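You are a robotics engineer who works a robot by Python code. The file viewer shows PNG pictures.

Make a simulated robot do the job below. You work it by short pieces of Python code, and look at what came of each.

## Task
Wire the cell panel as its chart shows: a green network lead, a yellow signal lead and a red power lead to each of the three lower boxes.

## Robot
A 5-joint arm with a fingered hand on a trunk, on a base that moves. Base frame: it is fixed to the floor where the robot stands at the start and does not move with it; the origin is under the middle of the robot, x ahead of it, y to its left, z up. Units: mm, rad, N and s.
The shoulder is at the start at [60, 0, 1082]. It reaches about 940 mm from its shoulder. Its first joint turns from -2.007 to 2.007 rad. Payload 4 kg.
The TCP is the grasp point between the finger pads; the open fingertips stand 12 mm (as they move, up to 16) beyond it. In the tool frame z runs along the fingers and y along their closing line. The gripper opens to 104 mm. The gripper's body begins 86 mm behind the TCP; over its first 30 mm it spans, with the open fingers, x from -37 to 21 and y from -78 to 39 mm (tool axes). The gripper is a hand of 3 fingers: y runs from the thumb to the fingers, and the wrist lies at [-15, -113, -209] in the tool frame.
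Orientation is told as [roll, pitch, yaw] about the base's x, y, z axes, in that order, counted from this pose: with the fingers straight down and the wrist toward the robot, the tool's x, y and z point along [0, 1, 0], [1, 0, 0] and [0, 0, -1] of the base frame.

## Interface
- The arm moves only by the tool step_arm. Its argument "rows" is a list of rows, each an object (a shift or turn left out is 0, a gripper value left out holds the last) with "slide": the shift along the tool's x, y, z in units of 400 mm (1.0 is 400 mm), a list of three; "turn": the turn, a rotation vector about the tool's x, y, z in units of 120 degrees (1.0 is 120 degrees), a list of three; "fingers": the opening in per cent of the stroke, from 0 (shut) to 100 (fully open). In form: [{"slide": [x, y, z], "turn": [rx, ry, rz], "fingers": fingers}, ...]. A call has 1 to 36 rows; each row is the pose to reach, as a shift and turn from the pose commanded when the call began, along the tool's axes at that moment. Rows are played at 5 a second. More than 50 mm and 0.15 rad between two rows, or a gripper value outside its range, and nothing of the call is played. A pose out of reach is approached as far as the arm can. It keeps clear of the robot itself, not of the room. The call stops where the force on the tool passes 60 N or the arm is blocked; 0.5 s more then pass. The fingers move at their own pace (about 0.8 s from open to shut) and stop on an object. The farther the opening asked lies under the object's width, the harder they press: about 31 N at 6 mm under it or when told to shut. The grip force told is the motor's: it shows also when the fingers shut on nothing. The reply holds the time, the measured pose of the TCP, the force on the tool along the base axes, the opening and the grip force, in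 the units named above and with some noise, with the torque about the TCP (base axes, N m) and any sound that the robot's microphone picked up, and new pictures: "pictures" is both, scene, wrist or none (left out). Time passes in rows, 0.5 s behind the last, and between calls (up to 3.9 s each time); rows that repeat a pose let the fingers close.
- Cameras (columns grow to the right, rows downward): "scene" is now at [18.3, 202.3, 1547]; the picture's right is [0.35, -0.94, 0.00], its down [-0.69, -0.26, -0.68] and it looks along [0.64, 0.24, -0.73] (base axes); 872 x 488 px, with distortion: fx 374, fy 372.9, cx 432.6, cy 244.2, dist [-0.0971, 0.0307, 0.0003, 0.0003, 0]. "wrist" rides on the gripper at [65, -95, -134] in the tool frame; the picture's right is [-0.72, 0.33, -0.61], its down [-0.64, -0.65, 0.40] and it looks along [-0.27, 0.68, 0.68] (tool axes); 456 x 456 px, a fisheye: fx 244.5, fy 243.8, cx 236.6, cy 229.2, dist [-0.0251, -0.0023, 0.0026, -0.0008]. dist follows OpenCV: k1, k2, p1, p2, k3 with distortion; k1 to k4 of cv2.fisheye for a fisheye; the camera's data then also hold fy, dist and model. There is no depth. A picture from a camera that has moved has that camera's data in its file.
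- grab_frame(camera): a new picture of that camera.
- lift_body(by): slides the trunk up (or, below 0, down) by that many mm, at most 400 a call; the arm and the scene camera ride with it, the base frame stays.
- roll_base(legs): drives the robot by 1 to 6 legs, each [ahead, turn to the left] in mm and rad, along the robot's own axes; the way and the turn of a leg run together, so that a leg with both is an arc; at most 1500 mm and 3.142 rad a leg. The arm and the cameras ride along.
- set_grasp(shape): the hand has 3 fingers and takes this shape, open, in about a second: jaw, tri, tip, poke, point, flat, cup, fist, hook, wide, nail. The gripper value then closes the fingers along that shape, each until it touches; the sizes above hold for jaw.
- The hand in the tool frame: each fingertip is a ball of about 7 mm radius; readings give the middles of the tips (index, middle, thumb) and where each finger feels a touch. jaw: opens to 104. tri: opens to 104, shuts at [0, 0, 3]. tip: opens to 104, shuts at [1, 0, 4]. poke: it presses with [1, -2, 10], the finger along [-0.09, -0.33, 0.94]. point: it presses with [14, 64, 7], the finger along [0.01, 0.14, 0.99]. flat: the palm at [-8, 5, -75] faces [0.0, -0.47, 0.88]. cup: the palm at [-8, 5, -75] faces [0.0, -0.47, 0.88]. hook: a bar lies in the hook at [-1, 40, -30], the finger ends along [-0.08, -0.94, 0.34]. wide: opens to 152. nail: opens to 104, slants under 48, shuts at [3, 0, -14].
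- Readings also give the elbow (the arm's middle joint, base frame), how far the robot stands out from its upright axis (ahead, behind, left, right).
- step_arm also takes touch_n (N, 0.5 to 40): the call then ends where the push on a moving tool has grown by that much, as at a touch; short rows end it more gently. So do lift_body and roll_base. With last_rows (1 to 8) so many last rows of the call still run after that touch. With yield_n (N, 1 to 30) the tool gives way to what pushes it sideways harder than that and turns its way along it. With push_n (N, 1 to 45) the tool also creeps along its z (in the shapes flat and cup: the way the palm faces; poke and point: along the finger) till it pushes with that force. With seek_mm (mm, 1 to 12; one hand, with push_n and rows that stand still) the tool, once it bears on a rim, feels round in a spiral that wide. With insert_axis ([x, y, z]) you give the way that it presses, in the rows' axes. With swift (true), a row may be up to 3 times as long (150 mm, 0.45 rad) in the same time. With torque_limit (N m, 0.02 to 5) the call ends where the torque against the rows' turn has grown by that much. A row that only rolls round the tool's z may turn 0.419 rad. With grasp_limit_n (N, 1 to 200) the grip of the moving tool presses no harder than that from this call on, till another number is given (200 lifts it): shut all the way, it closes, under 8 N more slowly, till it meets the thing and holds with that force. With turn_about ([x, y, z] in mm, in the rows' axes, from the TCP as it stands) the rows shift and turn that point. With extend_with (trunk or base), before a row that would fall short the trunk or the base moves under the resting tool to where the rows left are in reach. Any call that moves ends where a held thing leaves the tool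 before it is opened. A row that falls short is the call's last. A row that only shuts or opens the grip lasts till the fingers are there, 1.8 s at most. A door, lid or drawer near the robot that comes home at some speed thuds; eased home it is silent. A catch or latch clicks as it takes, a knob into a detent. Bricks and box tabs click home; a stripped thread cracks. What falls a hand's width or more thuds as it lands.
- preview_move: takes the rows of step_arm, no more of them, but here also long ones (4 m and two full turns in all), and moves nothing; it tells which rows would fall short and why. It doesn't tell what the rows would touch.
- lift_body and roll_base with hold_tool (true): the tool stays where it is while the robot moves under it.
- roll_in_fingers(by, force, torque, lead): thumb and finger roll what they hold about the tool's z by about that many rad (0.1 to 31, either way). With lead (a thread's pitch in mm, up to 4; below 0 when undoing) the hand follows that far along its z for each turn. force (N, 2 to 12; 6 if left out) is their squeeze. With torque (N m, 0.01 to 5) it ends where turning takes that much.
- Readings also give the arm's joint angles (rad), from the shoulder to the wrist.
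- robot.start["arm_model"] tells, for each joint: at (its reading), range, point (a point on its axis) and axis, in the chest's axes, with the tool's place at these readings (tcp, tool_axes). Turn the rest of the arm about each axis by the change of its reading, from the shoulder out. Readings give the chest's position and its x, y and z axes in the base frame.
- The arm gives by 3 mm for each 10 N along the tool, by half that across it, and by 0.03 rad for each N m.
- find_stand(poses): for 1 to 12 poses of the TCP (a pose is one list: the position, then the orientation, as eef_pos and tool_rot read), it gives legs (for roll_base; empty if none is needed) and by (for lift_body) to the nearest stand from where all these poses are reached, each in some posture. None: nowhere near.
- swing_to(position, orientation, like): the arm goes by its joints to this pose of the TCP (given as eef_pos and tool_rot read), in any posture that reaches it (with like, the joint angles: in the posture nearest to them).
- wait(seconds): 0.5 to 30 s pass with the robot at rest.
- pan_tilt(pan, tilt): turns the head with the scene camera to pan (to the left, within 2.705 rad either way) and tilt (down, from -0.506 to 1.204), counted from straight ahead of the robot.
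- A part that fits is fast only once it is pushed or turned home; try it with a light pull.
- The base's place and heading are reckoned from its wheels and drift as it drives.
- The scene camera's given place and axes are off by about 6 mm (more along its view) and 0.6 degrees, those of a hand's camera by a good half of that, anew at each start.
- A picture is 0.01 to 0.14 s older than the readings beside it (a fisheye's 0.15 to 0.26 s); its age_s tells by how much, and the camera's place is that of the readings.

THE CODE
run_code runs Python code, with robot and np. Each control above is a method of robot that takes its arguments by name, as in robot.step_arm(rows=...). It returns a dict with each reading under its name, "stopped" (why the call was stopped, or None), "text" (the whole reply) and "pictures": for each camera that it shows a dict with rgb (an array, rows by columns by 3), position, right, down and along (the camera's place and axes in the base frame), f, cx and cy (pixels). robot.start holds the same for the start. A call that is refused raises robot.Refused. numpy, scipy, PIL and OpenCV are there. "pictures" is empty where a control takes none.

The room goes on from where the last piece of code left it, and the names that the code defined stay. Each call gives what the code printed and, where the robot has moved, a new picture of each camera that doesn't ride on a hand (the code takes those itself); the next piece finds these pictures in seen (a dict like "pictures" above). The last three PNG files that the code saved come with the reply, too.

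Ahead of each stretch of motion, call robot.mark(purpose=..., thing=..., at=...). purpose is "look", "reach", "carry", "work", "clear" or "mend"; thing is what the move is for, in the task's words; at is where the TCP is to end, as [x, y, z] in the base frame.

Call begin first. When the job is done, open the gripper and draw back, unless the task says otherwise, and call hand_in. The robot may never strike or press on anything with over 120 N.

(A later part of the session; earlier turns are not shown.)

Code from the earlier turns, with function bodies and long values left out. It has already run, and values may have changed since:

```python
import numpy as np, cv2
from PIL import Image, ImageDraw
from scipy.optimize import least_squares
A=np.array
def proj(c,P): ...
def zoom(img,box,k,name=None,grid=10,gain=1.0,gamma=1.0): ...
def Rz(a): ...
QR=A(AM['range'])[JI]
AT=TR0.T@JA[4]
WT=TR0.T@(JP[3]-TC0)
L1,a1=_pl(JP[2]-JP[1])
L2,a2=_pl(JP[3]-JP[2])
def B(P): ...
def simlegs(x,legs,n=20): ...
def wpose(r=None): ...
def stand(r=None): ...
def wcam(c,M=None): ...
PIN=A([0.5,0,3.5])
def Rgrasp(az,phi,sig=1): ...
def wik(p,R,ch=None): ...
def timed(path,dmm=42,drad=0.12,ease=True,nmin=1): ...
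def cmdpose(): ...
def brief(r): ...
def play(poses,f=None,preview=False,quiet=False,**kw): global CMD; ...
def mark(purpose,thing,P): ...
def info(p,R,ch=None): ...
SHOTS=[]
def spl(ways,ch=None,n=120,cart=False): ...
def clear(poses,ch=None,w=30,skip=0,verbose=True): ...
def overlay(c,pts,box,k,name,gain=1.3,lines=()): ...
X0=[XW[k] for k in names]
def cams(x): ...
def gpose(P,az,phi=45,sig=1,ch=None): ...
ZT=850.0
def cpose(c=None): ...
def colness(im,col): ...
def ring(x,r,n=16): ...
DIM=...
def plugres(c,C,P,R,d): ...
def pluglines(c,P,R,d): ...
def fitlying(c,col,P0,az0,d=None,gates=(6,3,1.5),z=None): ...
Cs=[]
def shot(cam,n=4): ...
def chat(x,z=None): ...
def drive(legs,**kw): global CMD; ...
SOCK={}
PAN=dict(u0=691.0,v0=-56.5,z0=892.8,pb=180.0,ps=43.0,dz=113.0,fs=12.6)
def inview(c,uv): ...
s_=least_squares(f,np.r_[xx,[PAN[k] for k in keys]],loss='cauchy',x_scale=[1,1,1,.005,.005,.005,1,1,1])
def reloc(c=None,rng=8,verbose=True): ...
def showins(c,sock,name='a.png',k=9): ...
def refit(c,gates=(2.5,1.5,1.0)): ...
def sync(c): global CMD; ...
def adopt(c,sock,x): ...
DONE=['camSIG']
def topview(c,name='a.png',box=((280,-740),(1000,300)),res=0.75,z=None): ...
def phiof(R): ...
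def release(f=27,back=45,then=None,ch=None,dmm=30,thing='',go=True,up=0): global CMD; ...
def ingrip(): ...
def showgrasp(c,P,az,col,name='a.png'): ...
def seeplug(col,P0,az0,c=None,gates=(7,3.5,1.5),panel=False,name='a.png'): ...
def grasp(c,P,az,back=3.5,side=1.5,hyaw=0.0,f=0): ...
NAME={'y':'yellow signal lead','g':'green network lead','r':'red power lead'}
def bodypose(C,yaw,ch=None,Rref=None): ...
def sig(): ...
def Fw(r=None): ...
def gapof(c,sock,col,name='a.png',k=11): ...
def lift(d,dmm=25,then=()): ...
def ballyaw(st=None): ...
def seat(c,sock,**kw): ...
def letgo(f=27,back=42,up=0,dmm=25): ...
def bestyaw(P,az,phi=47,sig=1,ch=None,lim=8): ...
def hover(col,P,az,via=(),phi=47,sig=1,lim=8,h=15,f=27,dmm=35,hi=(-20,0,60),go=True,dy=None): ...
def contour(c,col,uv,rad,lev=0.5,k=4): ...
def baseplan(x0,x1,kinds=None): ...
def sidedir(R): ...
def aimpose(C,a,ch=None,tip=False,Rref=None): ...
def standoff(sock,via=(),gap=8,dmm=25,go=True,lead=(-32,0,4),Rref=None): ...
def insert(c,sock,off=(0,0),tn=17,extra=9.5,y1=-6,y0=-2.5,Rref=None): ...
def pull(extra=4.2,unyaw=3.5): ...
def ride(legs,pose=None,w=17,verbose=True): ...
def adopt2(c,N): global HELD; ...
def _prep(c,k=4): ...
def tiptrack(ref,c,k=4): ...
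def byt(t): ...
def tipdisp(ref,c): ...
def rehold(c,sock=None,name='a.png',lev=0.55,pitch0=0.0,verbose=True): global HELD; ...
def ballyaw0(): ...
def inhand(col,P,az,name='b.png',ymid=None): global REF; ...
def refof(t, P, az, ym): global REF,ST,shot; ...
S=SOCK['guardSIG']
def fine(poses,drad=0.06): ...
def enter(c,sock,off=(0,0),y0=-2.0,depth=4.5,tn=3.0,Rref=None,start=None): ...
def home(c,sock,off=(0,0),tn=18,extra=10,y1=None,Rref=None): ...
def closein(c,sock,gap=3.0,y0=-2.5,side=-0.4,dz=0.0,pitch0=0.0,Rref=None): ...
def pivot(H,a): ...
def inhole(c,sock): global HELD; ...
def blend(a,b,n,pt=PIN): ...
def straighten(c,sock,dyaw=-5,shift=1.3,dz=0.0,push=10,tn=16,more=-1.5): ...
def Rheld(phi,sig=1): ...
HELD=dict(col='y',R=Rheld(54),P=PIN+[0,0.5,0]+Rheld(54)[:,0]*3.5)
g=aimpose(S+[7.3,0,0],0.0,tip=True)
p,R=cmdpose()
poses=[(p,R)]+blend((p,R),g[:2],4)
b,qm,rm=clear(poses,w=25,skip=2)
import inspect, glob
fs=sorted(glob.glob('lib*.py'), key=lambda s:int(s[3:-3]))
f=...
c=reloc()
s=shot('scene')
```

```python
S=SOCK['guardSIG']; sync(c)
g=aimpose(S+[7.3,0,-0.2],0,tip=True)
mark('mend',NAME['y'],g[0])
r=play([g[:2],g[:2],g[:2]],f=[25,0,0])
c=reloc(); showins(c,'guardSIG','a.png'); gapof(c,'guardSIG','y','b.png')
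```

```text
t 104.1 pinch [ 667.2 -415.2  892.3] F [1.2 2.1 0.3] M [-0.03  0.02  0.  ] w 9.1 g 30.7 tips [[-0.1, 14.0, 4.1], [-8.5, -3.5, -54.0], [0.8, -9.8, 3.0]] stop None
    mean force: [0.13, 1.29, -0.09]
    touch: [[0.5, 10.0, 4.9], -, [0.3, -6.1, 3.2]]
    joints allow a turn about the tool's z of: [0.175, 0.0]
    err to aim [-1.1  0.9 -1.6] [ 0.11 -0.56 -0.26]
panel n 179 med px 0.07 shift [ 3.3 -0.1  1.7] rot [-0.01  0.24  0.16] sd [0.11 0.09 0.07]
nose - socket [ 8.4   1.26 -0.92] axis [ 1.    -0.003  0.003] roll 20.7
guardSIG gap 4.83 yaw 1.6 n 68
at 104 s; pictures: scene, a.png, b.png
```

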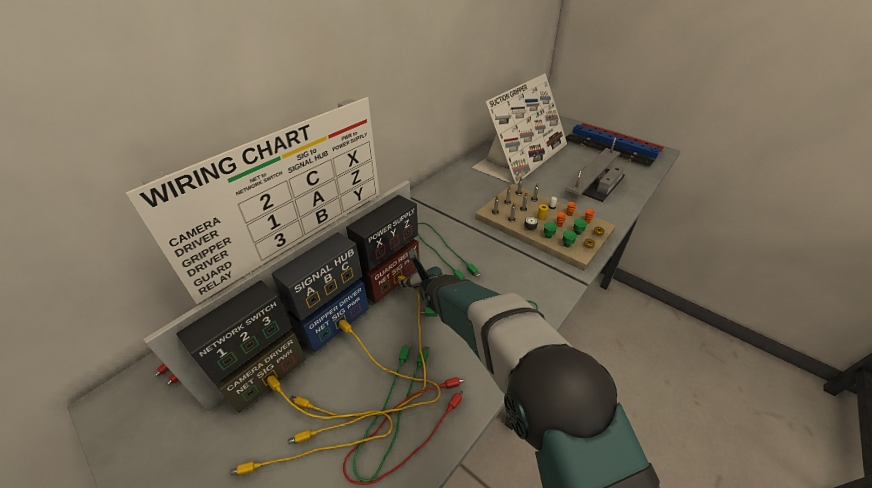

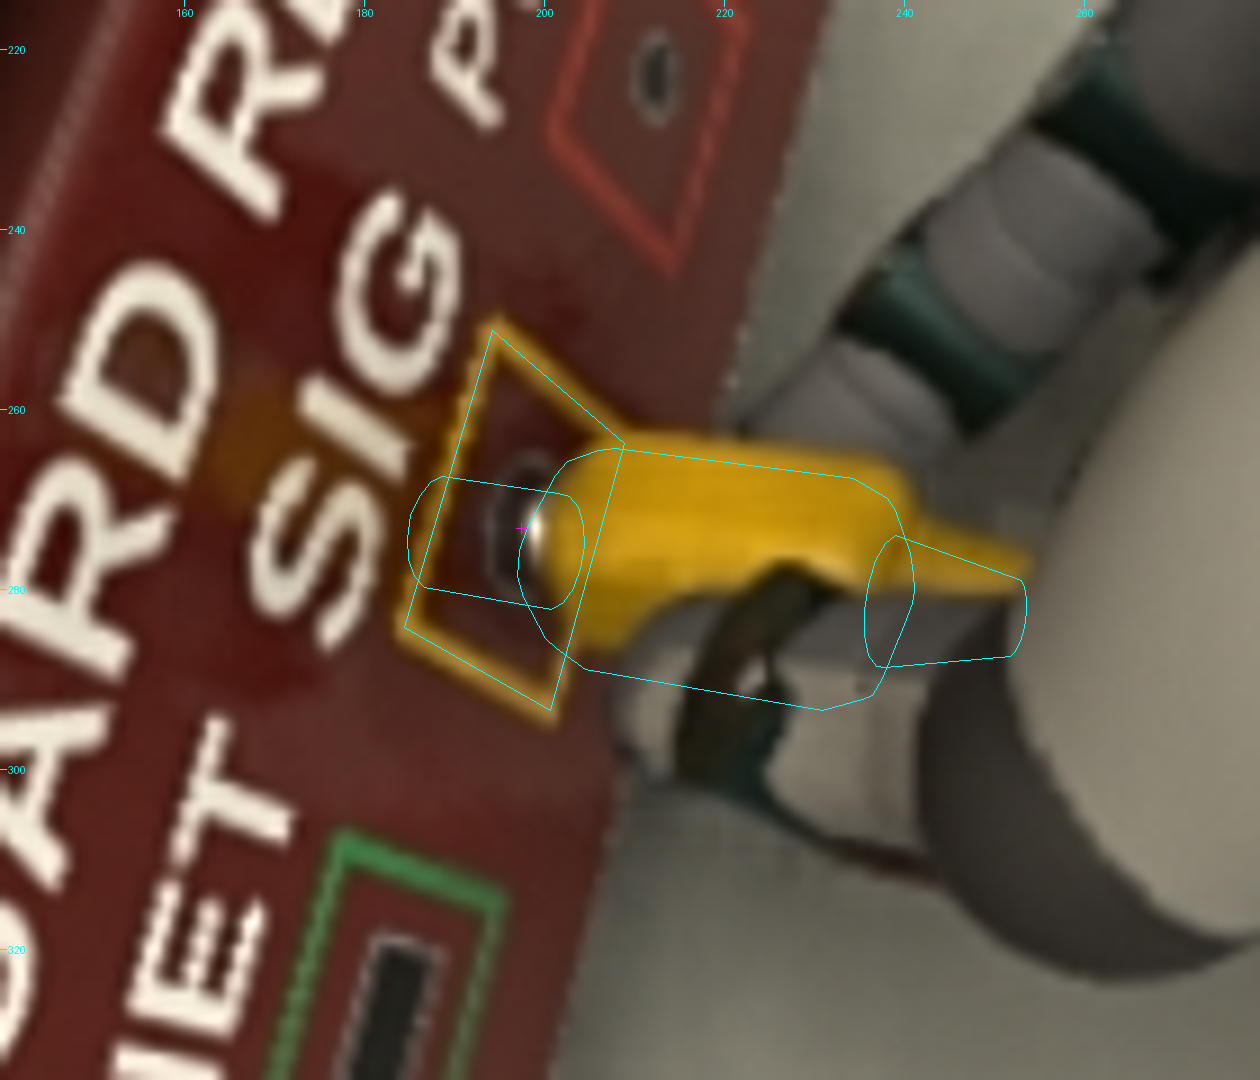

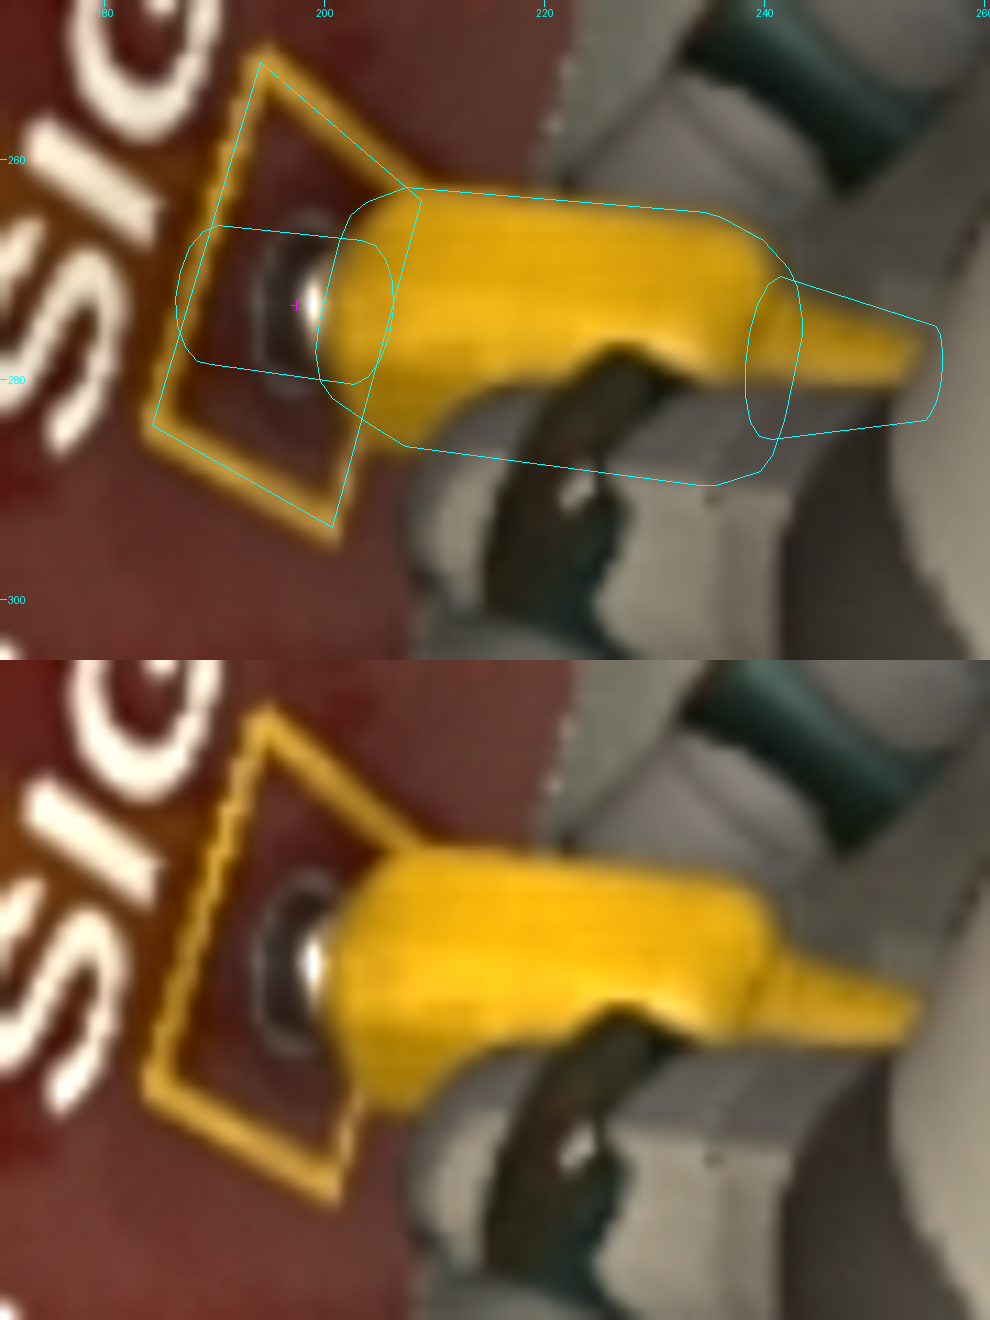

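```python
def adopt3(c,sock,gap,yaw=0.0):
    """the plug sits in the hole: take its place in the hand from there"""
    global HELD
    p,R=c['tool']; d=DIM[HELD['col']]; C=SOCK[sock]-Rz(np.radians(yaw))[:,0]*(gap+d['L']/2)
    HELD=dict(HELD,P=R.T@(C-p),by=0.0); print('held',HELD['P'].round(1))
adopt3(c,'guardSIG',4.4,1.0)
mark('work',NAME['y'],c['tool'][0]+[4,0,0])
ok,c=home(c,'guardSIG',y1=-7,tn=19); print(ok)
```

```text
held [3.  1.7 4.4]
y0 -0.1 y1 -7.0
clear {'table': (26.2, 3, 8), 'boxes': (14.9, 3, 3)} qmargin 0.83 reach 0.917
t 106.0 pinch [ 676.3 -414.3  896.5] F [-14.2  -0.4  -1. ] M [-0.03  0.06 -0.1 ] w 9.1 g 31.2 tips [[-0.1, 14.0, 4.1], [-8.2, -1.8, -59.3], [-3.6, -9.8, 1.8]] stop None
    touch: [[-0.8, 11.1, 3.6], -, [-2.5, -4.9, 1.3]]
    joints allow a turn about the tool's z of: [0.0, -0.175]
    heard: snap
    err to aim [-6.4 -1.9  2.2] [-0.1   0.21 -0.03]
t 107.7 pinch [ 673.2 -412.6  895. ] F [ 6.4 -0.8 -1.7] M [-0.04 -0.03  0.03] w 8.7 g 31.2 tips [[0.1, 12.9, 3.7], [-8.2, -1.8, -59.3], [1.5, -10.4, 3.1]] stop None
    touch: [[0.6, 10.8, 5.0], -, [0.8, -5.5, 3.0]]
    joints allow a turn about the tool's z of: [0.175, -0.175]
    err to aim [ 8.9  2.8 -1.2] [-0.24 -0.46  0.26]
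pull [ 6.4 -0.8 -1.7]
panel n 176 med px 0.08 shift [0.7 0.7 0.2] rot [ 0.06  0.27 -0.16] sd [0.1  0.08 0.06]
guardSIG gap -0.23 yaw -1.2 n 63
True
at 108 s; pictures: scene, b.png
```

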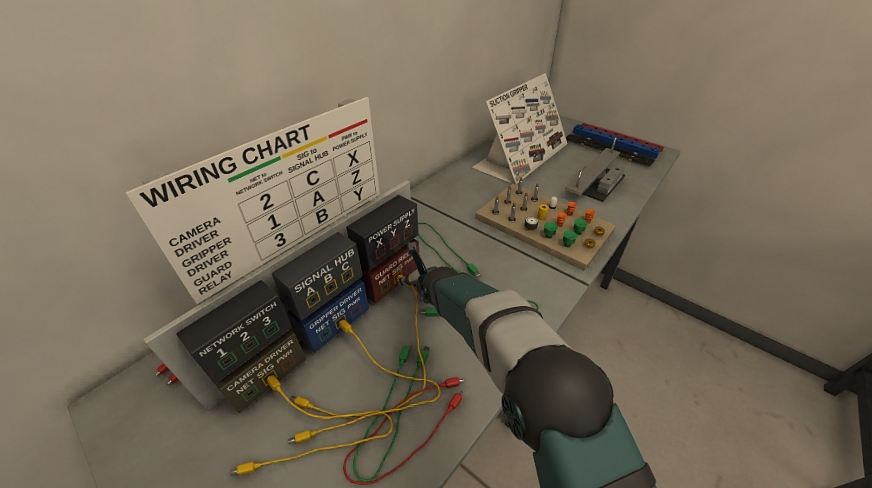

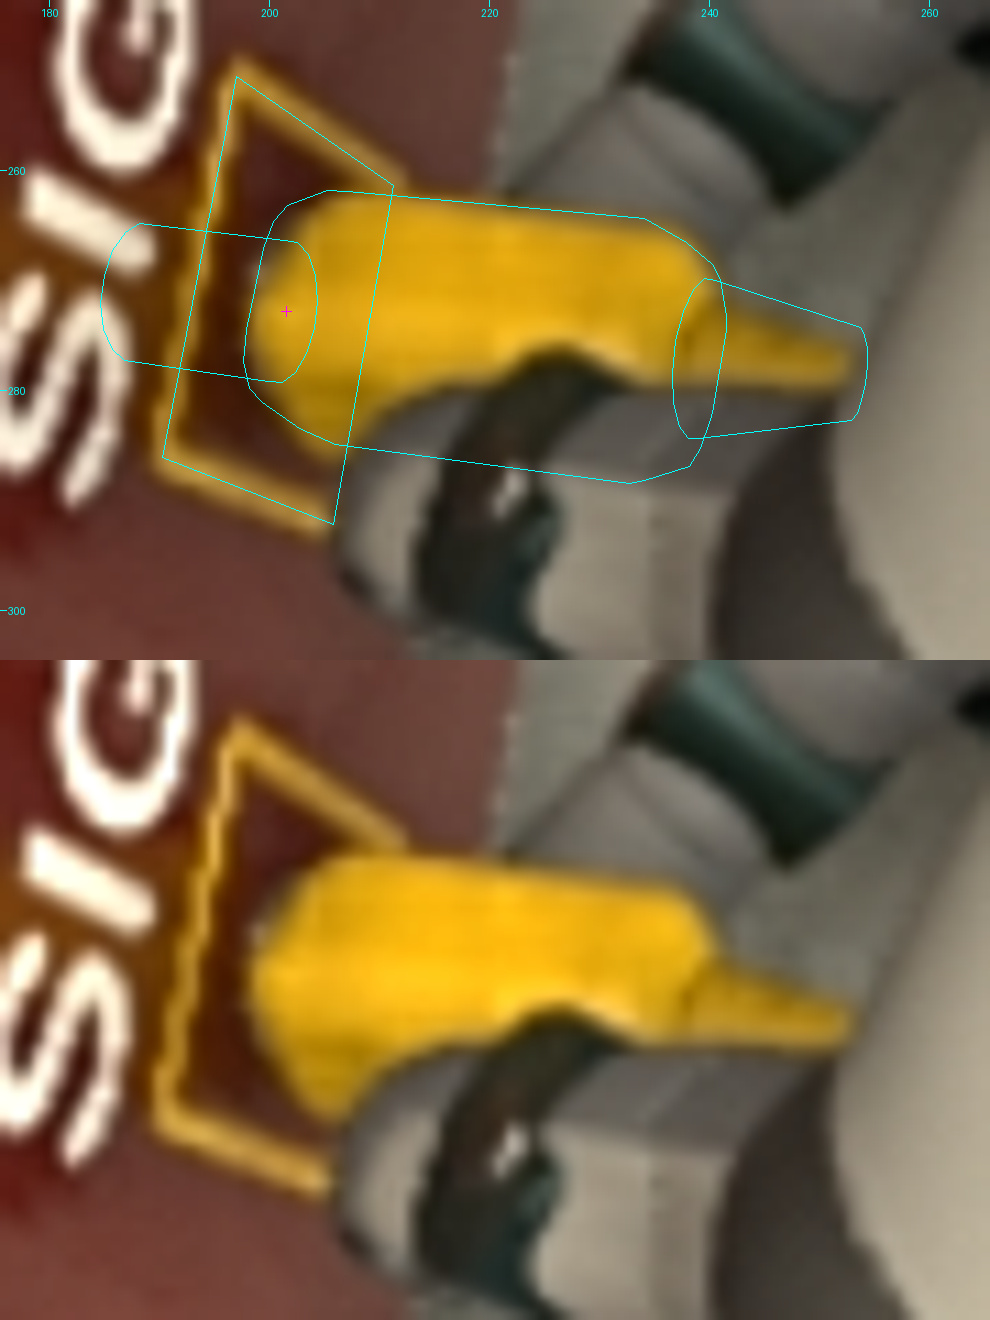

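```python
DONE.append('guardSIG'); sync(c)
r=letgo(back=48,up=10)
c=reloc(); s=shot('scene'); topview(s,'a.png'); zoom(c,(0,0,456,456),2,'b.png',grid=50,gain=1.3)
print(AT,WT,L1,L2,QR, stand())
```

```text
clear {'table': (39.9, 0, 8), 'boxes': (18.7, 0, 1)} qmargin 0.85 reach 0.886
t 111.4 pinch [ 631.3 -425.1  929.9] F [-0.1  0.6 -0.5] M [-0.01  0.04 -0.01] w 31.2 g 0.0 tips [[0.1, 20.8, 4.9], [-8.8, -4.0, -47.4], [0.2, -23.0, 1.9]] stop None
    joints allow a turn about the tool's z of: [0.175, 0.0]
    err to aim [-2.9 -1.8 -0.3] [-0.1  -0.17 -0.07]
panel n 184 med px 0.06 shift [ 1.2 -0.5  0.4] rot [0.01 0.41 0.2 ] sd [0.18 0.13 0.1 ]
[0.    0.602 0.799] [ -15.102 -113.449 -209.245] 341.42916936689386 356.5152014846162 [[-1.955  1.955]
 [-0.314  2.705]
 [ 0.035  2.566]
 [-2.007  2.007]
 [-3.002  3.002]] [-34.747  32.97   -1.661]
at 111 s; pictures: scene, a.png, b.png
```

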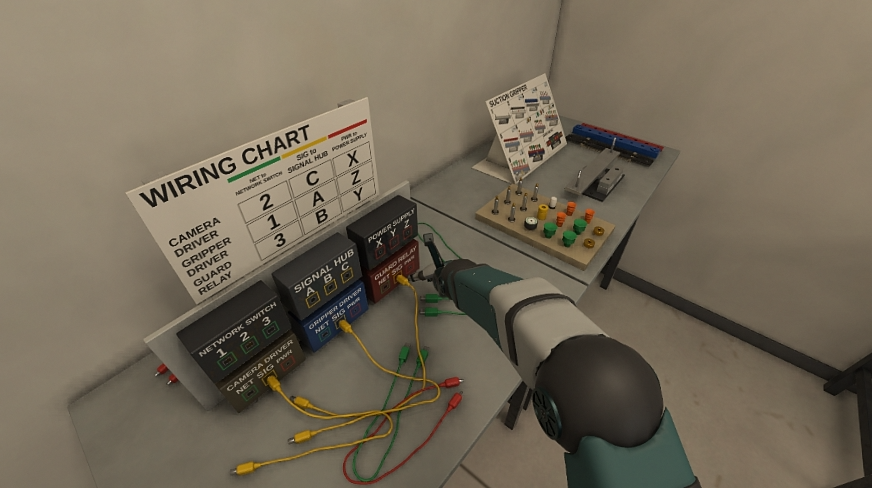

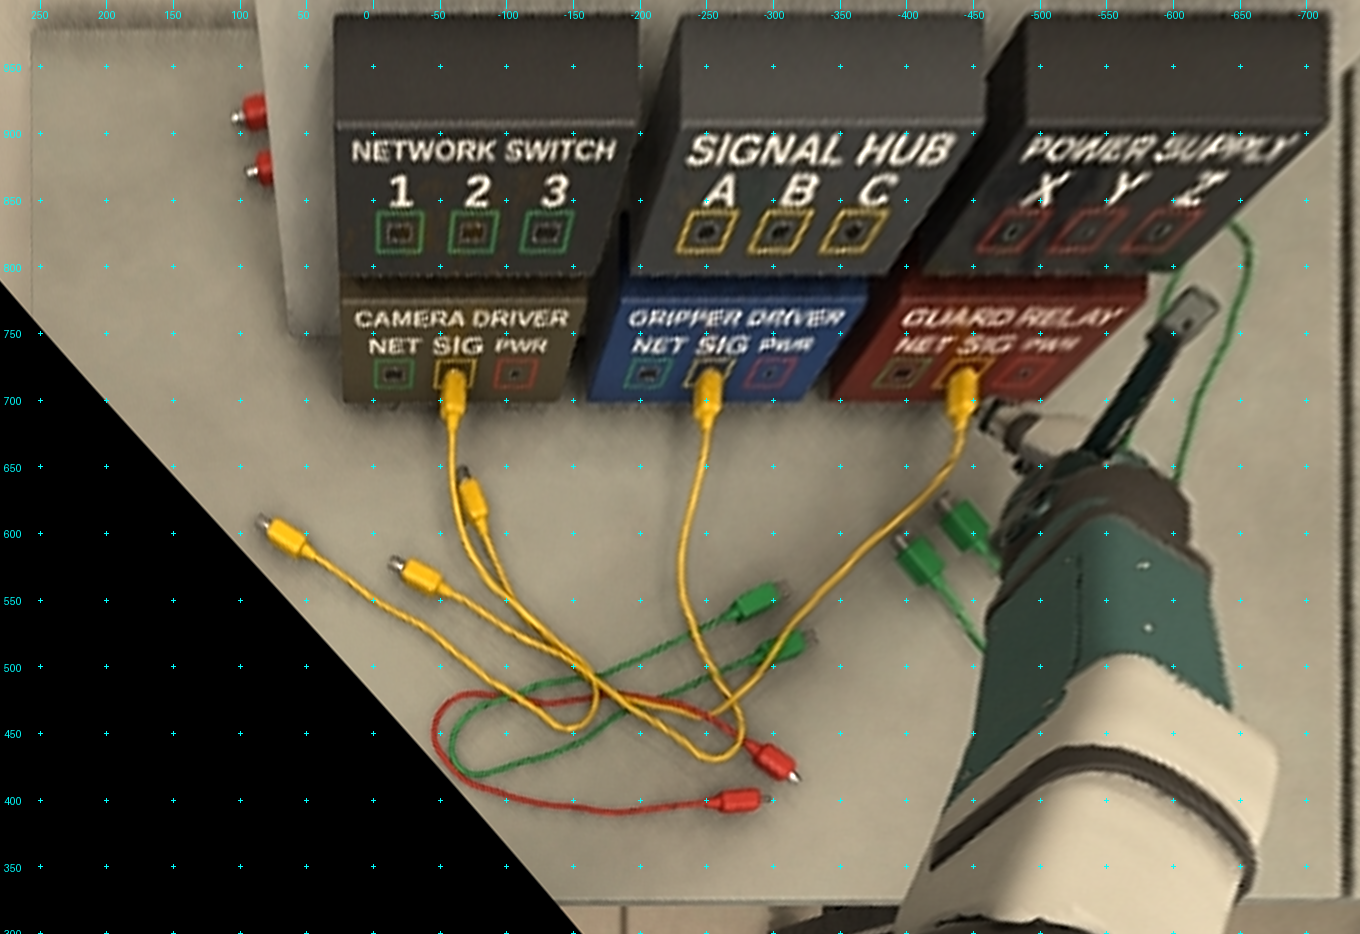

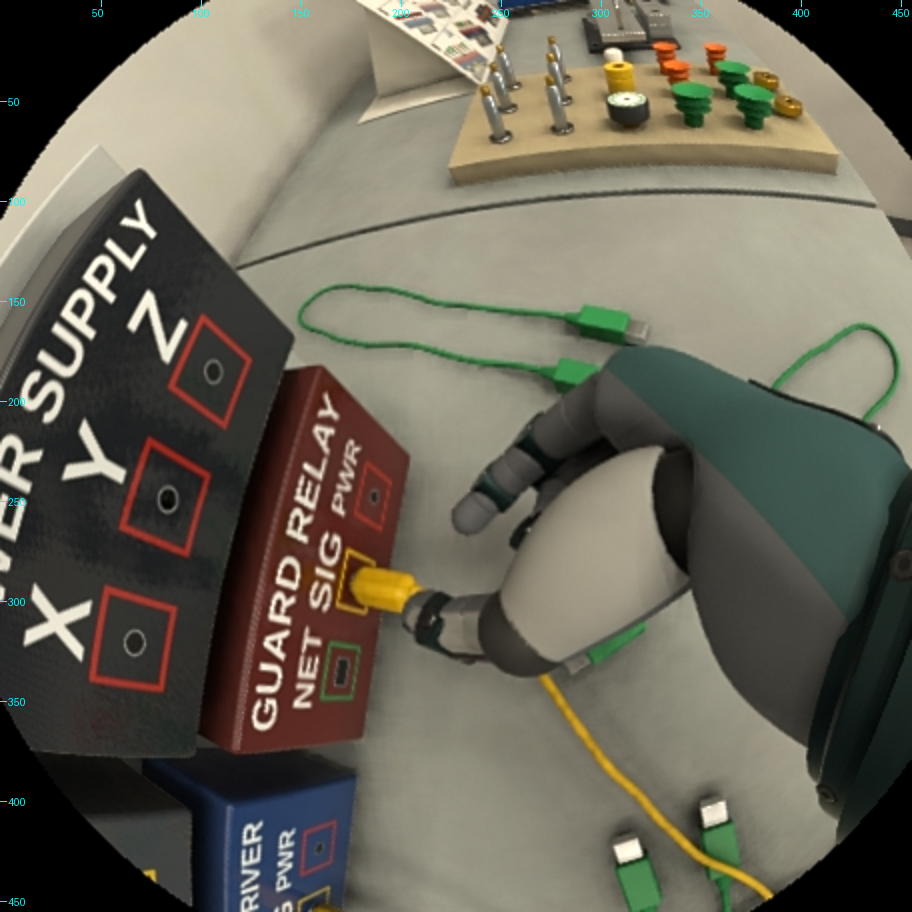

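```python
import re
for i,cc in enumerate(SHOTS):
    if cc['model']!='fisheye': continue
    p,R=cpose(cc); Pp=p+R@PIN
    m=re.search(r'touch: (.*)',cc['st']['text'])
    if Pp[2]<872: print(i,round(cc['st']['clock'],1),Pp.round(1),'phi %.1f'%phiof(R),'F',cc['st']['force'],'M',cc['st']['moment'],cc['st']['fingertips'],m and m.group(1),cc['st']['stopped'])
print(len(SHOTS))
for i,cc in enumerate(SHOTS):
    if cc['model']!='fisheye': continue
    wc=cc.get('fix') or wcam(cc,cc['M'])
    out=[]
    for nm,P in (('G1a',[547,-283,856]),('G2a',[576,-411,856]),('G2b',[601,-444,856]),('G3b',[587,-585,856]),('R1a',[432,-293,858])):
        uv=proj(wc,P); d=np.linalg.norm(A(P)-wc['position'])
        if inview(wc,uv) and d<260: out.append('%s %s d%d'%(nm,uv.round(),d))
    if out: print(i,'fix' in cc,out)
```

```text
2 25.4 [763.6 134.8 867.5] phi 47.7 F [0.4, 0.3, -0.2] M [-0.03, -0.03, -0.03] [[-0.7, 20.8, 3.9], [-9.6, -4.1, -46.9], [0.3, -22.5, 3.1]] None None
3 27.3 [759.2 133.5 859.9] phi 47.7 F [0.3, -0.5, 1.1] M [0.01, 0.04, 0.0] [[-0.7, 20.8, 3.9], [-9.6, -4.1, -46.9], [0.6, -22.6, 4.1]] [-, -, [-5.1, -23.7, 11.7]] stopped in row 7: the force on the tool changed by as much as was asked; the commanded pose now lies on the row's line, as far along as the tool got
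4 28.9 [760.2 135.5 860.3] phi 47.8 F [-0.3, -0.6, 0.5] M [0.01, -0.02, 0.0] [[0.1, 14.1, 4.3], [-8.7, -2.0, -53.9], [0.2, -11.5, 3.1]] [[0.2, 9.5, 3.2], -, [0.5, -7.1, 2.5]] None
5 28.9 [760.2 135.5 860.3] phi 47.8 F [-0.3, -0.6, 0.5] M [0.01, -0.02, 0.0] [[0.1, 14.1, 4.3], [-8.7, -2.0, -53.9], [0.2, -11.5, 3.1]] [[0.2, 9.5, 3.2], -, [0.5, -7.1, 2.5]] None
19 51.3 [628.5  22.3 859.9] phi 44.6 F [0.5, -0.3, -0.5] M [-0.02, 0.0, 0.02] [[0.6, 12.2, 3.7], [-8.7, -2.7, -54.2], [-0.3, -13.1, 2.9]] [[0.9, 7.7, 4.2], -, [0.7, -8.5, 2.6]] None
25 66.4 [ 607.7 -123.7  870.3] phi 46.3 F [0.0, 0.3, -0.3] M [-0.01, -0.04, 0.0] [[0.3, 20.8, 4.3], [-8.3, -4.0, -47.3], [1.5, -22.0, 2.7]] None None
26 70.3 [ 606.8 -125.   860.4] phi 46.2 F [0.5, -0.9, -0.1] M [0.01, -0.02, -0.01] [[1.1, 11.2, 3.7], [-7.9, -3.1, -57.0], [1.1, -14.3, 3.0]] [[0.6, 6.3, 4.1], -, [1.4, -9.1, 2.9]] None
56
21 True ['G1a [355. 271.] d233']
22 True ['G1a [355. 271.] d233']
23 True ['G1a [372. 257.] d237']
27 True ['G1a [277. 379.] d208', 'R1a [395. 425.] d231']
28 True ['G1a [320. 451.] d234', 'G2a [322. 309.] d205', 'G2b [299. 267.] d210']
29 True ['G1a [335. 448.] d240', 'G2a [336. 309.] d206', 'G2b [312. 267.] d208']
31 True ['G1a [335. 448.] d240', 'G2a [336. 309.] d206', 'G2b [312. 267.] d208']
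32 True ['G1a [321. 444.] d253', 'G2a [326. 312.] d215', 'G2b [305. 271.] d215']
33 True ['G1a [321. 444.] d253', 'G2a [326. 312.] d215', 'G2b [305. 271.] d215']
34 True ['G1a [339. 418.] d258', 'G2a [325. 291.] d215', 'G2b [298. 253.] d214']
35 True ['G1a [339. 418.] d258', 'G2a [325. 291.] d215', 'G2b [298. 253.] d214']
36 True ['G1a [328. 438.] d254', 'G2a [329. 307.] d216', 'G2b [306. 267.] d215']
37 True ['G1a [323. 437.] d251', 'G2a [323. 305.] d215', 'G2b [301. 264.] d215']
38 True ['G1a [296. 447.] d252', 'G2a [312. 317.] d217', 'G2b [294. 274.] d217']
39 True ['G2a [318. 307.] d223', 'G2b [298. 267.] d220']
40 True ['G2a [317. 307.] d224', 'G2b [298. 267.] d220']
41 True ['G2a [317. 307.] d224', 'G2b [298. 267.] d220']
42 True ['G2a [325. 302.] d225', 'G2b [304. 263.] d219']
43 True ['G2a [324. 301.] d228', 'G2b [303. 262.] d221']
44 True ['G2a [324. 301.] d228', 'G2b [303. 262.] d221']
45 True ['G2a [338. 284.] d216', 'G2b [308. 247.] d213']
46 True ['G2a [338. 284.] d216', 'G2b [308. 247.] d213']
47 True ['G2a [341. 284.] d222', 'G2b [313. 248.] d217']
48 True ['G2a [341. 284.] d222', 'G2b [313. 248.] d217']
49 True ['G2a [351. 312.] d196', 'G2b [325. 270.] d204']
50 True ['G2a [351. 312.] d196', 'G2b [325. 270.] d204']
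52 True ['G2a [352. 309.] d194', 'G2b [326. 267.] d201']
53 True ['G1a [365. 445.] d228', 'G2a [356. 298.] d199', 'G2b [327. 257.] d204']
54 True ['G1a [318. 439.] d258', 'G2a [306. 313.] d233', 'G2b [283. 278.] d240']
at 111 s; pictures: none, as the robot has not moved
```

```python
tiles=[]; sel=[(21,[547,-283,856]),(23,[547,-283,856]),(27,[547,-283,856]),(52,[576,-411,856]),(49,[576,-411,856]),(54,[587,-585,856]),(49,[587,-585,856]),(24,[547,-283,856])]
O=Image.new('RGB',(4*400,2*400))
for j,(i,P) in enumerate(sel):
    cc=SHOTS[i]
    if cc['model']!='fisheye': continue
    wc=cc.get('fix') or wcam(cc,cc['M']); uv=proj(wc,P)
    O.paste(zoom(cc,(uv[0]-33,uv[1]-33,uv[0]+33,uv[1]+33),6,None,10,gain=1.5),((j%4)*400,(j//4)*400))
O.save('a.png')
```

```text
at 111 s; pictures: a.png
```

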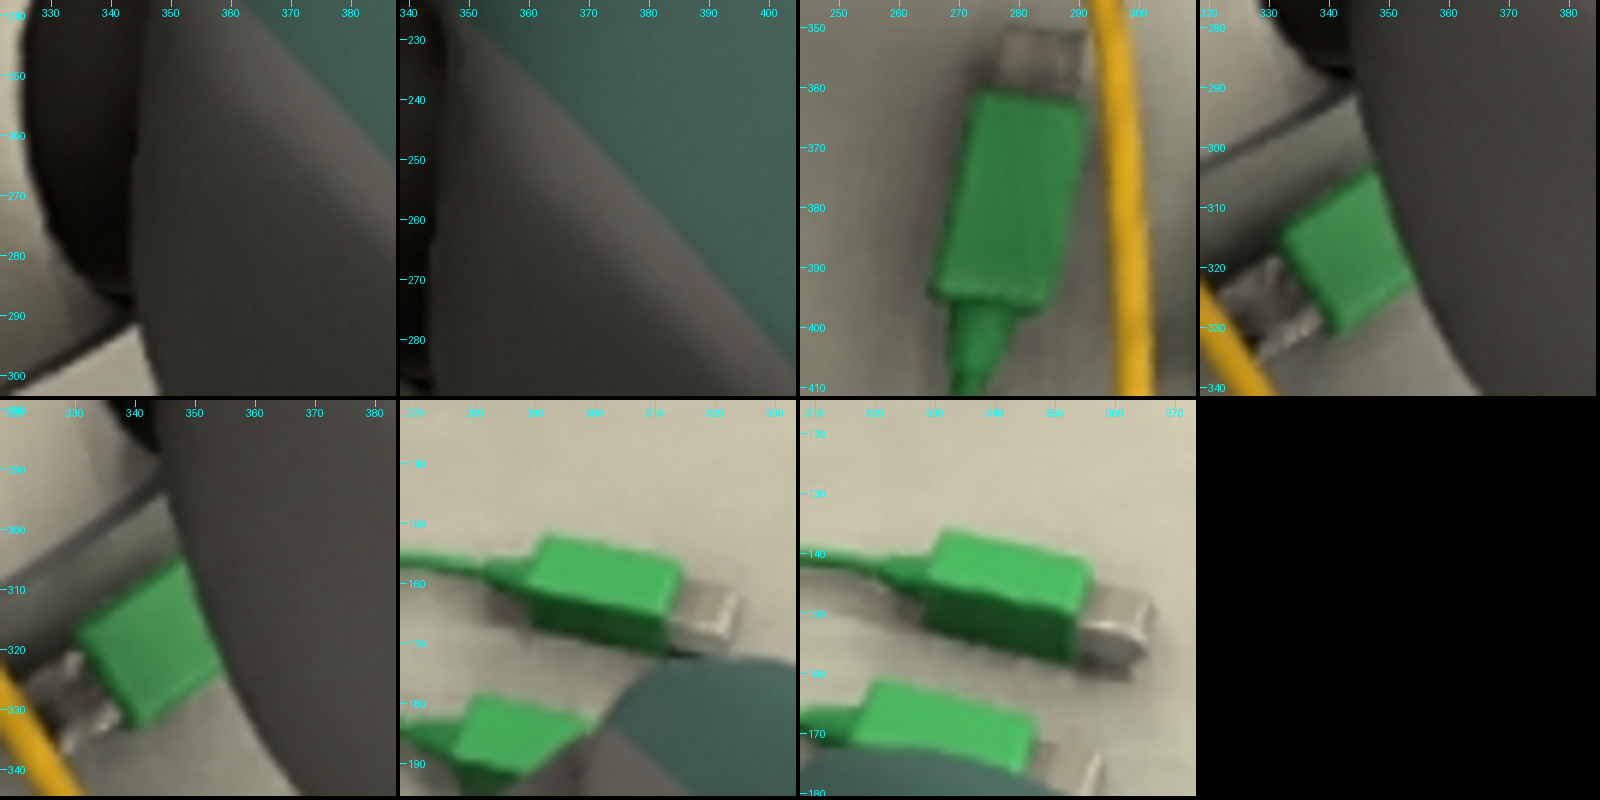

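```python
def lib(n,src):
    open('lib%d.py'%n,'w').write(src); exec(compile(src,'lib%d.py'%n,'exec'),globals())
lib(21,'''
def nosepart(d):
    if 'nw' in d: return A([[d['L']/2+x,y*d['nw']/2,z*d['nh']/2] for x in (0,d['nl']) for y in (-1,1) for z in (-1,1)])
    return np.r_[ring(d['L']/2,d['nr']),ring(d['L']/2+d['nl'],d['nr'])]
''')
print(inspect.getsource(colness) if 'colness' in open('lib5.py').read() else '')
dg=dict(L=30,W=16.5,H=13,rc=1.0,re=1.0,bl=10,b0=5.2,b1=3.0,nl=12,nr=5,nw=12,nh=8)
obs=[(27,0),(49,1),(54,1),(53,1)]; X0=[[547,-283,np.radians(-67)],[587,-585,np.radians(166)]]
cams=[SHOTS[i].get('fix') or wcam(SHOTS[i],SHOTS[i]['M']) for i,_ in obs]
xs=[];Cs=[]
for cam,(i,k) in zip(cams,obs):
    P,az,K,e=fitlying(cam,'g',X0[k][:2],X0[k][2],d=dg,gates=(9,4,2)); xs.append([P[0],P[1],az]); Cs.append(K); print(i,P.round(1),np.degrees(az).round(1),len(K),e)
def f(y):
    d=dict(dg,L=y[0],W=y[1],H=y[2],b0=y[3],bl=y[4]); o=[]
    for j,cam in enumerate(cams):
        x=y[5+3*j:8+3*j]; o.append(plugres(cam,Cs[j],A([x[0],x[1],ZT+d['H']/2]),Rz(x[2]),d))
    return np.concatenate(o)
s=least_squares(f,np.r_[30,16.5,13,5.2,10,np.ravel(xs)],loss='cauchy',f_scale=.4); print(s.x[:5],np.abs(s.fun).mean())
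d=dict(dg,L=s.x[0],W=s.x[1],H=s.x[2],b0=s.x[3],bl=s.x[4])
O=Image.new('RGB',(4*400,400))
for j,cam in enumerate(cams):
    x=s.x[5+3*j:8+3*j]; P=A([x[0],x[1],ZT+d['H']/2]); uv=proj(cam,P)
    O.paste(overlay(cam,[],(uv[0]-33,uv[1]-33,uv[0]+33,uv[1]+33),6,None,lines=pluglines(cam,P,Rz(x[2]),d),gain=1.5),(j*400,0))
O.save('a.png')
```

```text
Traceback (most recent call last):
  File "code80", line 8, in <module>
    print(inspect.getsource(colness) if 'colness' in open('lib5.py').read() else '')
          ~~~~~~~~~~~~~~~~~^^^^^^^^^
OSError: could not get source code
at 111 s; pictures: none, as the robot has not moved
```

```python
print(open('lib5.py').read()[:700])
dg=dict(L=30,W=16.5,H=13,rc=1.0,re=1.0,bl=10,b0=5.2,b1=3.0,nl=12,nr=5,nw=12,nh=8)
obs=[(27,0),(49,1),(54,1),(53,1)]; X0=[[547,-283,np.radians(-67)],[587,-585,np.radians(166)]]
cams=[SHOTS[i].get('fix') or wcam(SHOTS[i],SHOTS[i]['M']) for i,_ in obs]
xs=[];Cs=[]
for cam,(i,k) in zip(cams,obs):
    P,az,K,e=fitlying(cam,'g',X0[k][:2],X0[k][2],d=dg,gates=(9,4,2)); xs.append([P[0],P[1],az]); Cs.append(K); print(i,P.round(1),np.degrees(az).round(1),len(K),e)
def f(y):
    d=dict(dg,L=y[0],W=y[1],H=y[2],b0=y[3],bl=y[4]); o=[]
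    for j,cam in enumerate(cams):
        x=y[5+3*j:8+3*j]; o.append(plugres(cam,Cs[j],A([x[0],x[1],ZT+d['H']/2]),Rz(x[2]),d))
    return np.concatenate(o)
s=least_squares(f,np.r_[30,16.5,13,5.2,10,np.ravel(xs)],loss='cauchy',f_scale=.4); print(s.x[:5],np.abs(s.fun).mean())
d=dict(dg,L=s.x[0],W=s.x[1],H=s.x[2],b0=s.x[3],bl=s.x[4])
O=Image.new('RGB',(4*400,400))
for j,cam in enumerate(cams):
    x=s.x[5+3*j:8+3*j]; P=A([x[0],x[1],ZT+d['H']/2]); uv=proj(cam,P)
    O.paste(overlay(cam,[],(uv[0]-33,uv[1]-33,uv[0]+33,uv[1]+33),6,None,lines=pluglines(cam,P,Rz(x[2]),d),gain=1.5),(j*400,0))
O.save('a.png')
```

```text
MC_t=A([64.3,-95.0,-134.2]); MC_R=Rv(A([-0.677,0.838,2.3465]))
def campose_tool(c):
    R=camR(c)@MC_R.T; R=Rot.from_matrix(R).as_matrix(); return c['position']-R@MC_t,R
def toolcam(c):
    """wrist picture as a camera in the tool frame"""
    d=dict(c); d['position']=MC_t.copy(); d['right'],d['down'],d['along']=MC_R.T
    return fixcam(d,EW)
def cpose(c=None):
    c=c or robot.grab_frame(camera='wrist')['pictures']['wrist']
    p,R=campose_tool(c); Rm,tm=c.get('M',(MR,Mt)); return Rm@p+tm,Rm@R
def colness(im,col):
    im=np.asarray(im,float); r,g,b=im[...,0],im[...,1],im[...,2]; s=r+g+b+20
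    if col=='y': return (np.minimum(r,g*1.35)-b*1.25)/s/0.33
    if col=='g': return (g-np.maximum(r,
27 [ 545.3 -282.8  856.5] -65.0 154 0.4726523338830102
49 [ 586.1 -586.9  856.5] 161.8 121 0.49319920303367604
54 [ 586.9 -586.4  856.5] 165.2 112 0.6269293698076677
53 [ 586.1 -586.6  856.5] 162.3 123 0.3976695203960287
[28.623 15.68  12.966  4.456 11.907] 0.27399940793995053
at 111 s; pictures: a.png
```

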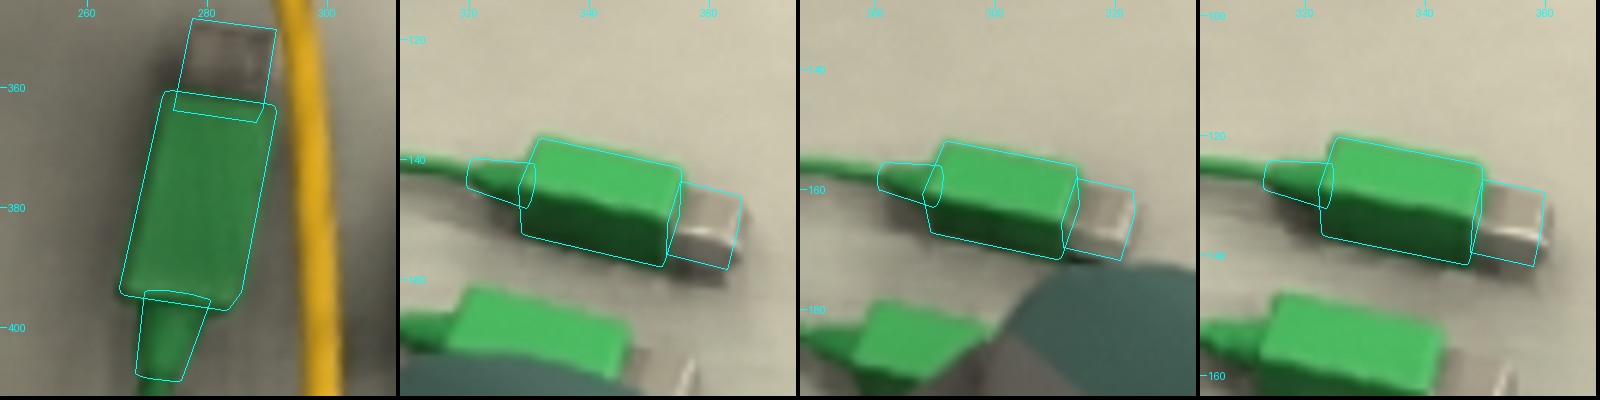

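```python
DIM['g']=dict(L=29.5,W=16,H=13.2,rc=1.0,re=1.0,bl=11.5,b0=4.6,b1=3.0,nl=11.8,nr=5,nw=12,nh=8)
lib(22,'''
def upright(R):
    """the nearest orientation with the wrist's roll axis straight down: any base place can hold it"""
    a=R@AT; ax=np.cross(a,-Wz); return Rv(unit(ax)*np.arccos(-a[2]))@R
def holdcheck(legs,g,w=27):
    pa=simlegs(stand(),legs,8); out=[wik(*g,chat(x)) for x in pa]
    print('hold: reach %.3f..%.3f margin %.2f'%(min(o[2] for o in out),max(o[2] for o in out),min(qmargin(o[0]) for o in out)),'end',pa[-1,:2].round(),round(np.degrees(pa[-1,2]),1),baseclear(pa))
    return pa[-1]
def legsto(x1,x0=None):
    """one arc to the place, then a turn on the spot"""
    x0=stand() if x0 is None else x0; d=A(x1[:2])-x0[:2]; out=[]
    for s in (1,-1):
        a=(np.arctan2(s*d[1],s*d[0])-x0[2]+np.pi)%(2*np.pi)-np.pi; L=np.linalg.norm(d)*(a/np.sin(a) if abs(a)>1e-4 else 1)
        t=(x1[2]-x0[2]-2*a+np.pi)%(2*np.pi)-np.pi; out.append((abs(L)+200*(abs(t)+abs(2*a)),[[s*L,2*a],[0,t]]))
    return min(out)[1]
def fakeheld(col,phi,sig=1,back=3.5,h=9.7):
    Rt=Rgrasp(0,np.radians(phi),sig).T; d=DIM[col]
    return dict(col=col,R=Rt,P=PIN+[0,.5,0]+Rt@A([back,0,d['H']/2-h]))
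''')
print(ST['text'][:1500])
G2a=fitlying(wcam(s_:=SHOTS[-1],s_['M']),'g',[578,-410],np.radians(36),gates=(4,2,1.2)); print(G2a[:2])
HELD=fakeheld('g',47.5)
for x1 in ([45,215,np.radians(-15)],[45,225,np.radians(-20)],[45,235,np.radians(-25)],[45,240,np.radians(-15)]):
    ch=chat(x1); g=aimpose(SOCK['guardNET']+[-8,0,0],0,ch=ch,tip=True); g2=aimpose(SOCK['guardNET']+[18,0,0],-7,ch=ch,tip=True)
    gp=gpose([575,-412,860],36,5,ch=ch)
    print(x1[:2],'roll %.1f'%np.degrees(g[2]),info(*g[:2],ch),'| end roll %.1f'%np.degrees(g2[2]),info(*g2[:2],ch),'| pick phi %.1f'%phiof(gp[1]),info(*gp,ch))
```

```text
clock: 111.4
eef_pos: [733.2, 162.2, 931.5]
tool_rot: [0.904, 0.433, -0.848]
force: [-0.5, 0.4, -0.5]
moment: [-0.03, 0.02, -0.01]
grip_width: 31.2
grasp_force: 0.0
shape: tip
fingertips: [[0.1, 20.8, 4.9], [-8.8, -4.0, -47.4], [0.2, -23.0, 1.9]]
joint angles: [-1.082, 0.901, 0.0, 1.288, 0.0, 0.157, 1.566]
elbow: [265.3, 20.1, 1261.3]
joints allow a turn about the tool's z of: [0.175, 0.0]
trunk travel left (down, up): [-593.0, 397.0]
robot x, y, heading: [-59.3, 3.5, -0.853]
stands out: [457.0, 286.0, 719.0, 326.0]
chest position: [-56.6, -0.4, 1079.6]
chest axes: [[0.6547, -0.7559, 0.0], [0.7559, 0.6547, -0.0003], [0.0002, 0.0002, 1.0]]
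head pan, tilt: [0.798, 0.719]
(array([ 577.367, -408.89 ,  856.6  ]), np.float64(0.6615917042502982))
[45, 215] roll -8.8 q [ 0.59  0.99  1.36 -0.32  0.95] err -0.000 reach 0.841 margin 1.21 | end roll 10.5 q [0.57 1.04 1.12 0.12 1.21] err -0.000 reach 0.900 margin 1.08 | pick phi 0.4 q [0.67 1.13 0.89 0.48 0.01] err -0.000 reach 0.944 margin 0.85
[45, 225] roll -9.2 q [ 0.51  1.01  1.34 -0.32  0.94] err -0.000 reach 0.847 margin 1.23 | end roll 10.3 q [0.48 1.06 1.09 0.13 1.21] err -0.000 reach 0.906 margin 1.05 | pick phi 0.3 q [0.59 1.15 0.84 0.5  0.01] err 0.000 reach 0.951 margin 0.81
[45, 235] roll -9.6 q [ 0.42  1.02  1.31 -0.31  0.94] err -0.000 reach 0.854 margin 1.26 | end roll 10.0 q [0.4  1.08 1.05 0.15 1.21] err -0.000 reach 0.913 margin 1.02 | pick phi 0.2 q [0.5  1.18 0.79 0.53 0.01] err -0.000 reach 0.959 margin 0.76
[45, 240] roll -12.5 q [ 0.61  1.05  1.28 -0.35  0.9 ] err -0.000 reach 0.862 margin 1.24 | end roll 8.5 q [0.59 1.1  1.01 0.14 1.18] err -0.000 reach 0.921 margin 0.98 | pick phi 0.4 q [ 0.69  1.23  0.68  0.58 -0.01] err -0.000 reach 0.973 margin 0.65
at 111 s; pictures: none, as the robot has not moved
```

```python
from scipy.optimize import brentq, minimize
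lib(23,'''
def legs2(x1,x0=None,hw=0.0,tw=150):
    """two arcs to x1 (the heading may give, at the price hw per rad; 0 = exact), any signs"""
    x0=stand() if x0 is None else x0; best=None; dth=(x1[2]-x0[2]+np.pi)%(2*np.pi)-np.pi; D=np.linalg.norm(A(x1[:2])-x0[:2])
    for s1 in (1,-1):
        for s2 in (1,-1):
            def cons(y):
                e=simlegs(x0,[[y[0]*100,y[1]],[y[2]*100,y[3]]],6)[-1]; return np.r_[(e[:2]-x1[:2])/100,e[2]-x0[2]-dth]
            cost=lambda y:np.hypot(y[0]*100,tw*y[1])+np.hypot(y[2]*100,tw*y[3])+1e-3
            s=minimize(cost,[s1*D/200,dth/2,s2*D/200,dth/2],constraints={'type':'eq','fun':cons},method='SLSQP')
            if s.success and (best is None or s.fun<best[0]): best=(s.fun,[[s.x[0]*100,s.x[1]],[s.x[2]*100,s.x[3]]])
    return best[1]
def levelphi(sock,ch=None,col='g',sig=1,yaw=-1.0,x=2.0):
    """the lean at which the plug goes level into that socket"""
    global HELD
    H=HELD
    def f(ph):
        global HELD
        HELD=fakeheld(col,ph,sig); g=aimpose(SOCK[sock]+[x,0,0],yaw,ch=ch,tip=True); return g[2] if g else -sig
    try: return brentq(f,25,65)
    finally: HELD=H
''')
for v in (150,165,180,195):
    x1=A([45,v,np.radians(-20)]); print(v,levelphi('guardNET',chat(x1)))
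x1=A([45,180,np.radians(-22)]); legs=legs2(x1); print(legs)
p,R=cmdpose(); Ru=upright(Rgrasp(np.radians(30),np.radians(5)))
for P in ([430,-260,950],[460,-280,950],[480,-300,950]):
    g=(A(P,float),Ru); print(info(*g)); holdcheck(legs,g)
```

```text
150 51.60004337403192
165 49.66508431009755
180 47.90597841976043
195 46.29501296867965
[[np.float64(-239.24114158906585), np.float64(-0.04842952283031657)], [np.float64(112.50132618141974), np.float64(1.3257898620292672)]]
q [-1.14  0.6   1.51  1.02  0.56] err -0.000 reach 0.797 margin 0.81
hold: reach 0.797..0.985 margin 0.53 end [ 45. 180.] -22.0 {'legL': 24, 'legR': 518, 'legLb': 549, 'barL': 49, 'barR': 530, 'wall': 644, 'edge': 281}
q [-1.14  0.71  1.33  1.1   0.55] err -0.000 reach 0.847 margin 0.82
hold: reach 0.847..1.034 margin 0.18 end [ 45. 180.] -22.0 {'legL': 24, 'legR': 518, 'legLb': 549, 'barL': 49, 'barR': 530, 'wall': 644, 'edge': 281}
q [-1.12  0.8   1.18  1.17  0.54] err -0.000 reach 0.886 margin 0.83
hold: reach 0.886..1.074 margin 0.18 end [ 45. 180.] -22.0 {'legL': 24, 'legR': 518, 'legLb': 549, 'barL': 49, 'barR': 530, 'wall': 644, 'edge': 281}
at 111 s; pictures: none, as the robot has not moved
```

```python
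sync(c); g=(A([440.,-420,955]),Ru); print(info(*g))
path=timed(spl([cmdpose(),g],cart=True),dmm=40); b,qm,rm=clear(path,w=27)
g1,xa,wc_=ride(legs[:1],g,w=27)
pa=simlegs(xa,legs[1:],8); print([round(wik(*g1,chat(x))[2],3) for x in pa])
assert min(v[0] for v in b.values())>10 and max(wik(*g1,chat(x))[2] for x in pa)<0.97
mark('reach',NAME['g'],[577,-409,860])
play(path,f=27); r=drive(legs[:1])
pb=wpose(); x_=stand(); 
print(legsto(x1), simlegs(x_,legs[1:])[-1])
```

```text
q [-0.93  0.94  0.9   1.3   0.35] err -0.000 reach 0.942 margin 0.71
clear {'boxes': (50.6, 0, 1)} qmargin 0.71 reach 0.942
ride {} tool ends [ 445. -205.  955.] stand [ -7. 271.] -98.0 {'legL': 80, 'legR': 518, 'legLb': 603, 'barL': 105, 'barR': 530, 'wall': 696, 'edge': 333}
[np.float64(0.942), np.float64(0.918), np.float64(0.894), np.float64(0.87), np.float64(0.847), np.float64(0.825), np.float64(0.805), np.float64(0.788), np.float64(0.775)]
t 114.7 pinch [ 437.1 -417.1  951. ] F [ 0.5 -0.4  0.5] M [-0.02 -0.02  0.  ] w 31.1 g 0.0 tips [[0.1, 20.8, 4.9], [-8.8, -4.0, -47.4], [0.2, -23.0, 1.9]] stop None
    joints allow a turn about the tool's z of: [0.0, 0.0]
    err to aim [-2.4  0.9 -1.2] [-0.3  -0.38 -0.02]
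t 116.5 pinch [ 438.4 -211.3  950.7] F [-0.2 -0.5 -0.9] M [ 0.01 -0.02  0.05] w 31.1 g 0.1 tips [[0.1, 20.8, 4.9], [-8.8, -4.0, -47.4], [0.2, -23.0, 1.9]] stop None
stand [ -6.741 264.108  -1.723] wanted [ -7.357 270.615  -1.71 ]
[[np.float64(107.40415895678765), np.float64(1.4080804382379322)], [0, np.float64(-0.06872009903898313)]] [ 44.287 172.959  -0.398]
at 117 s; pictures: scene
```

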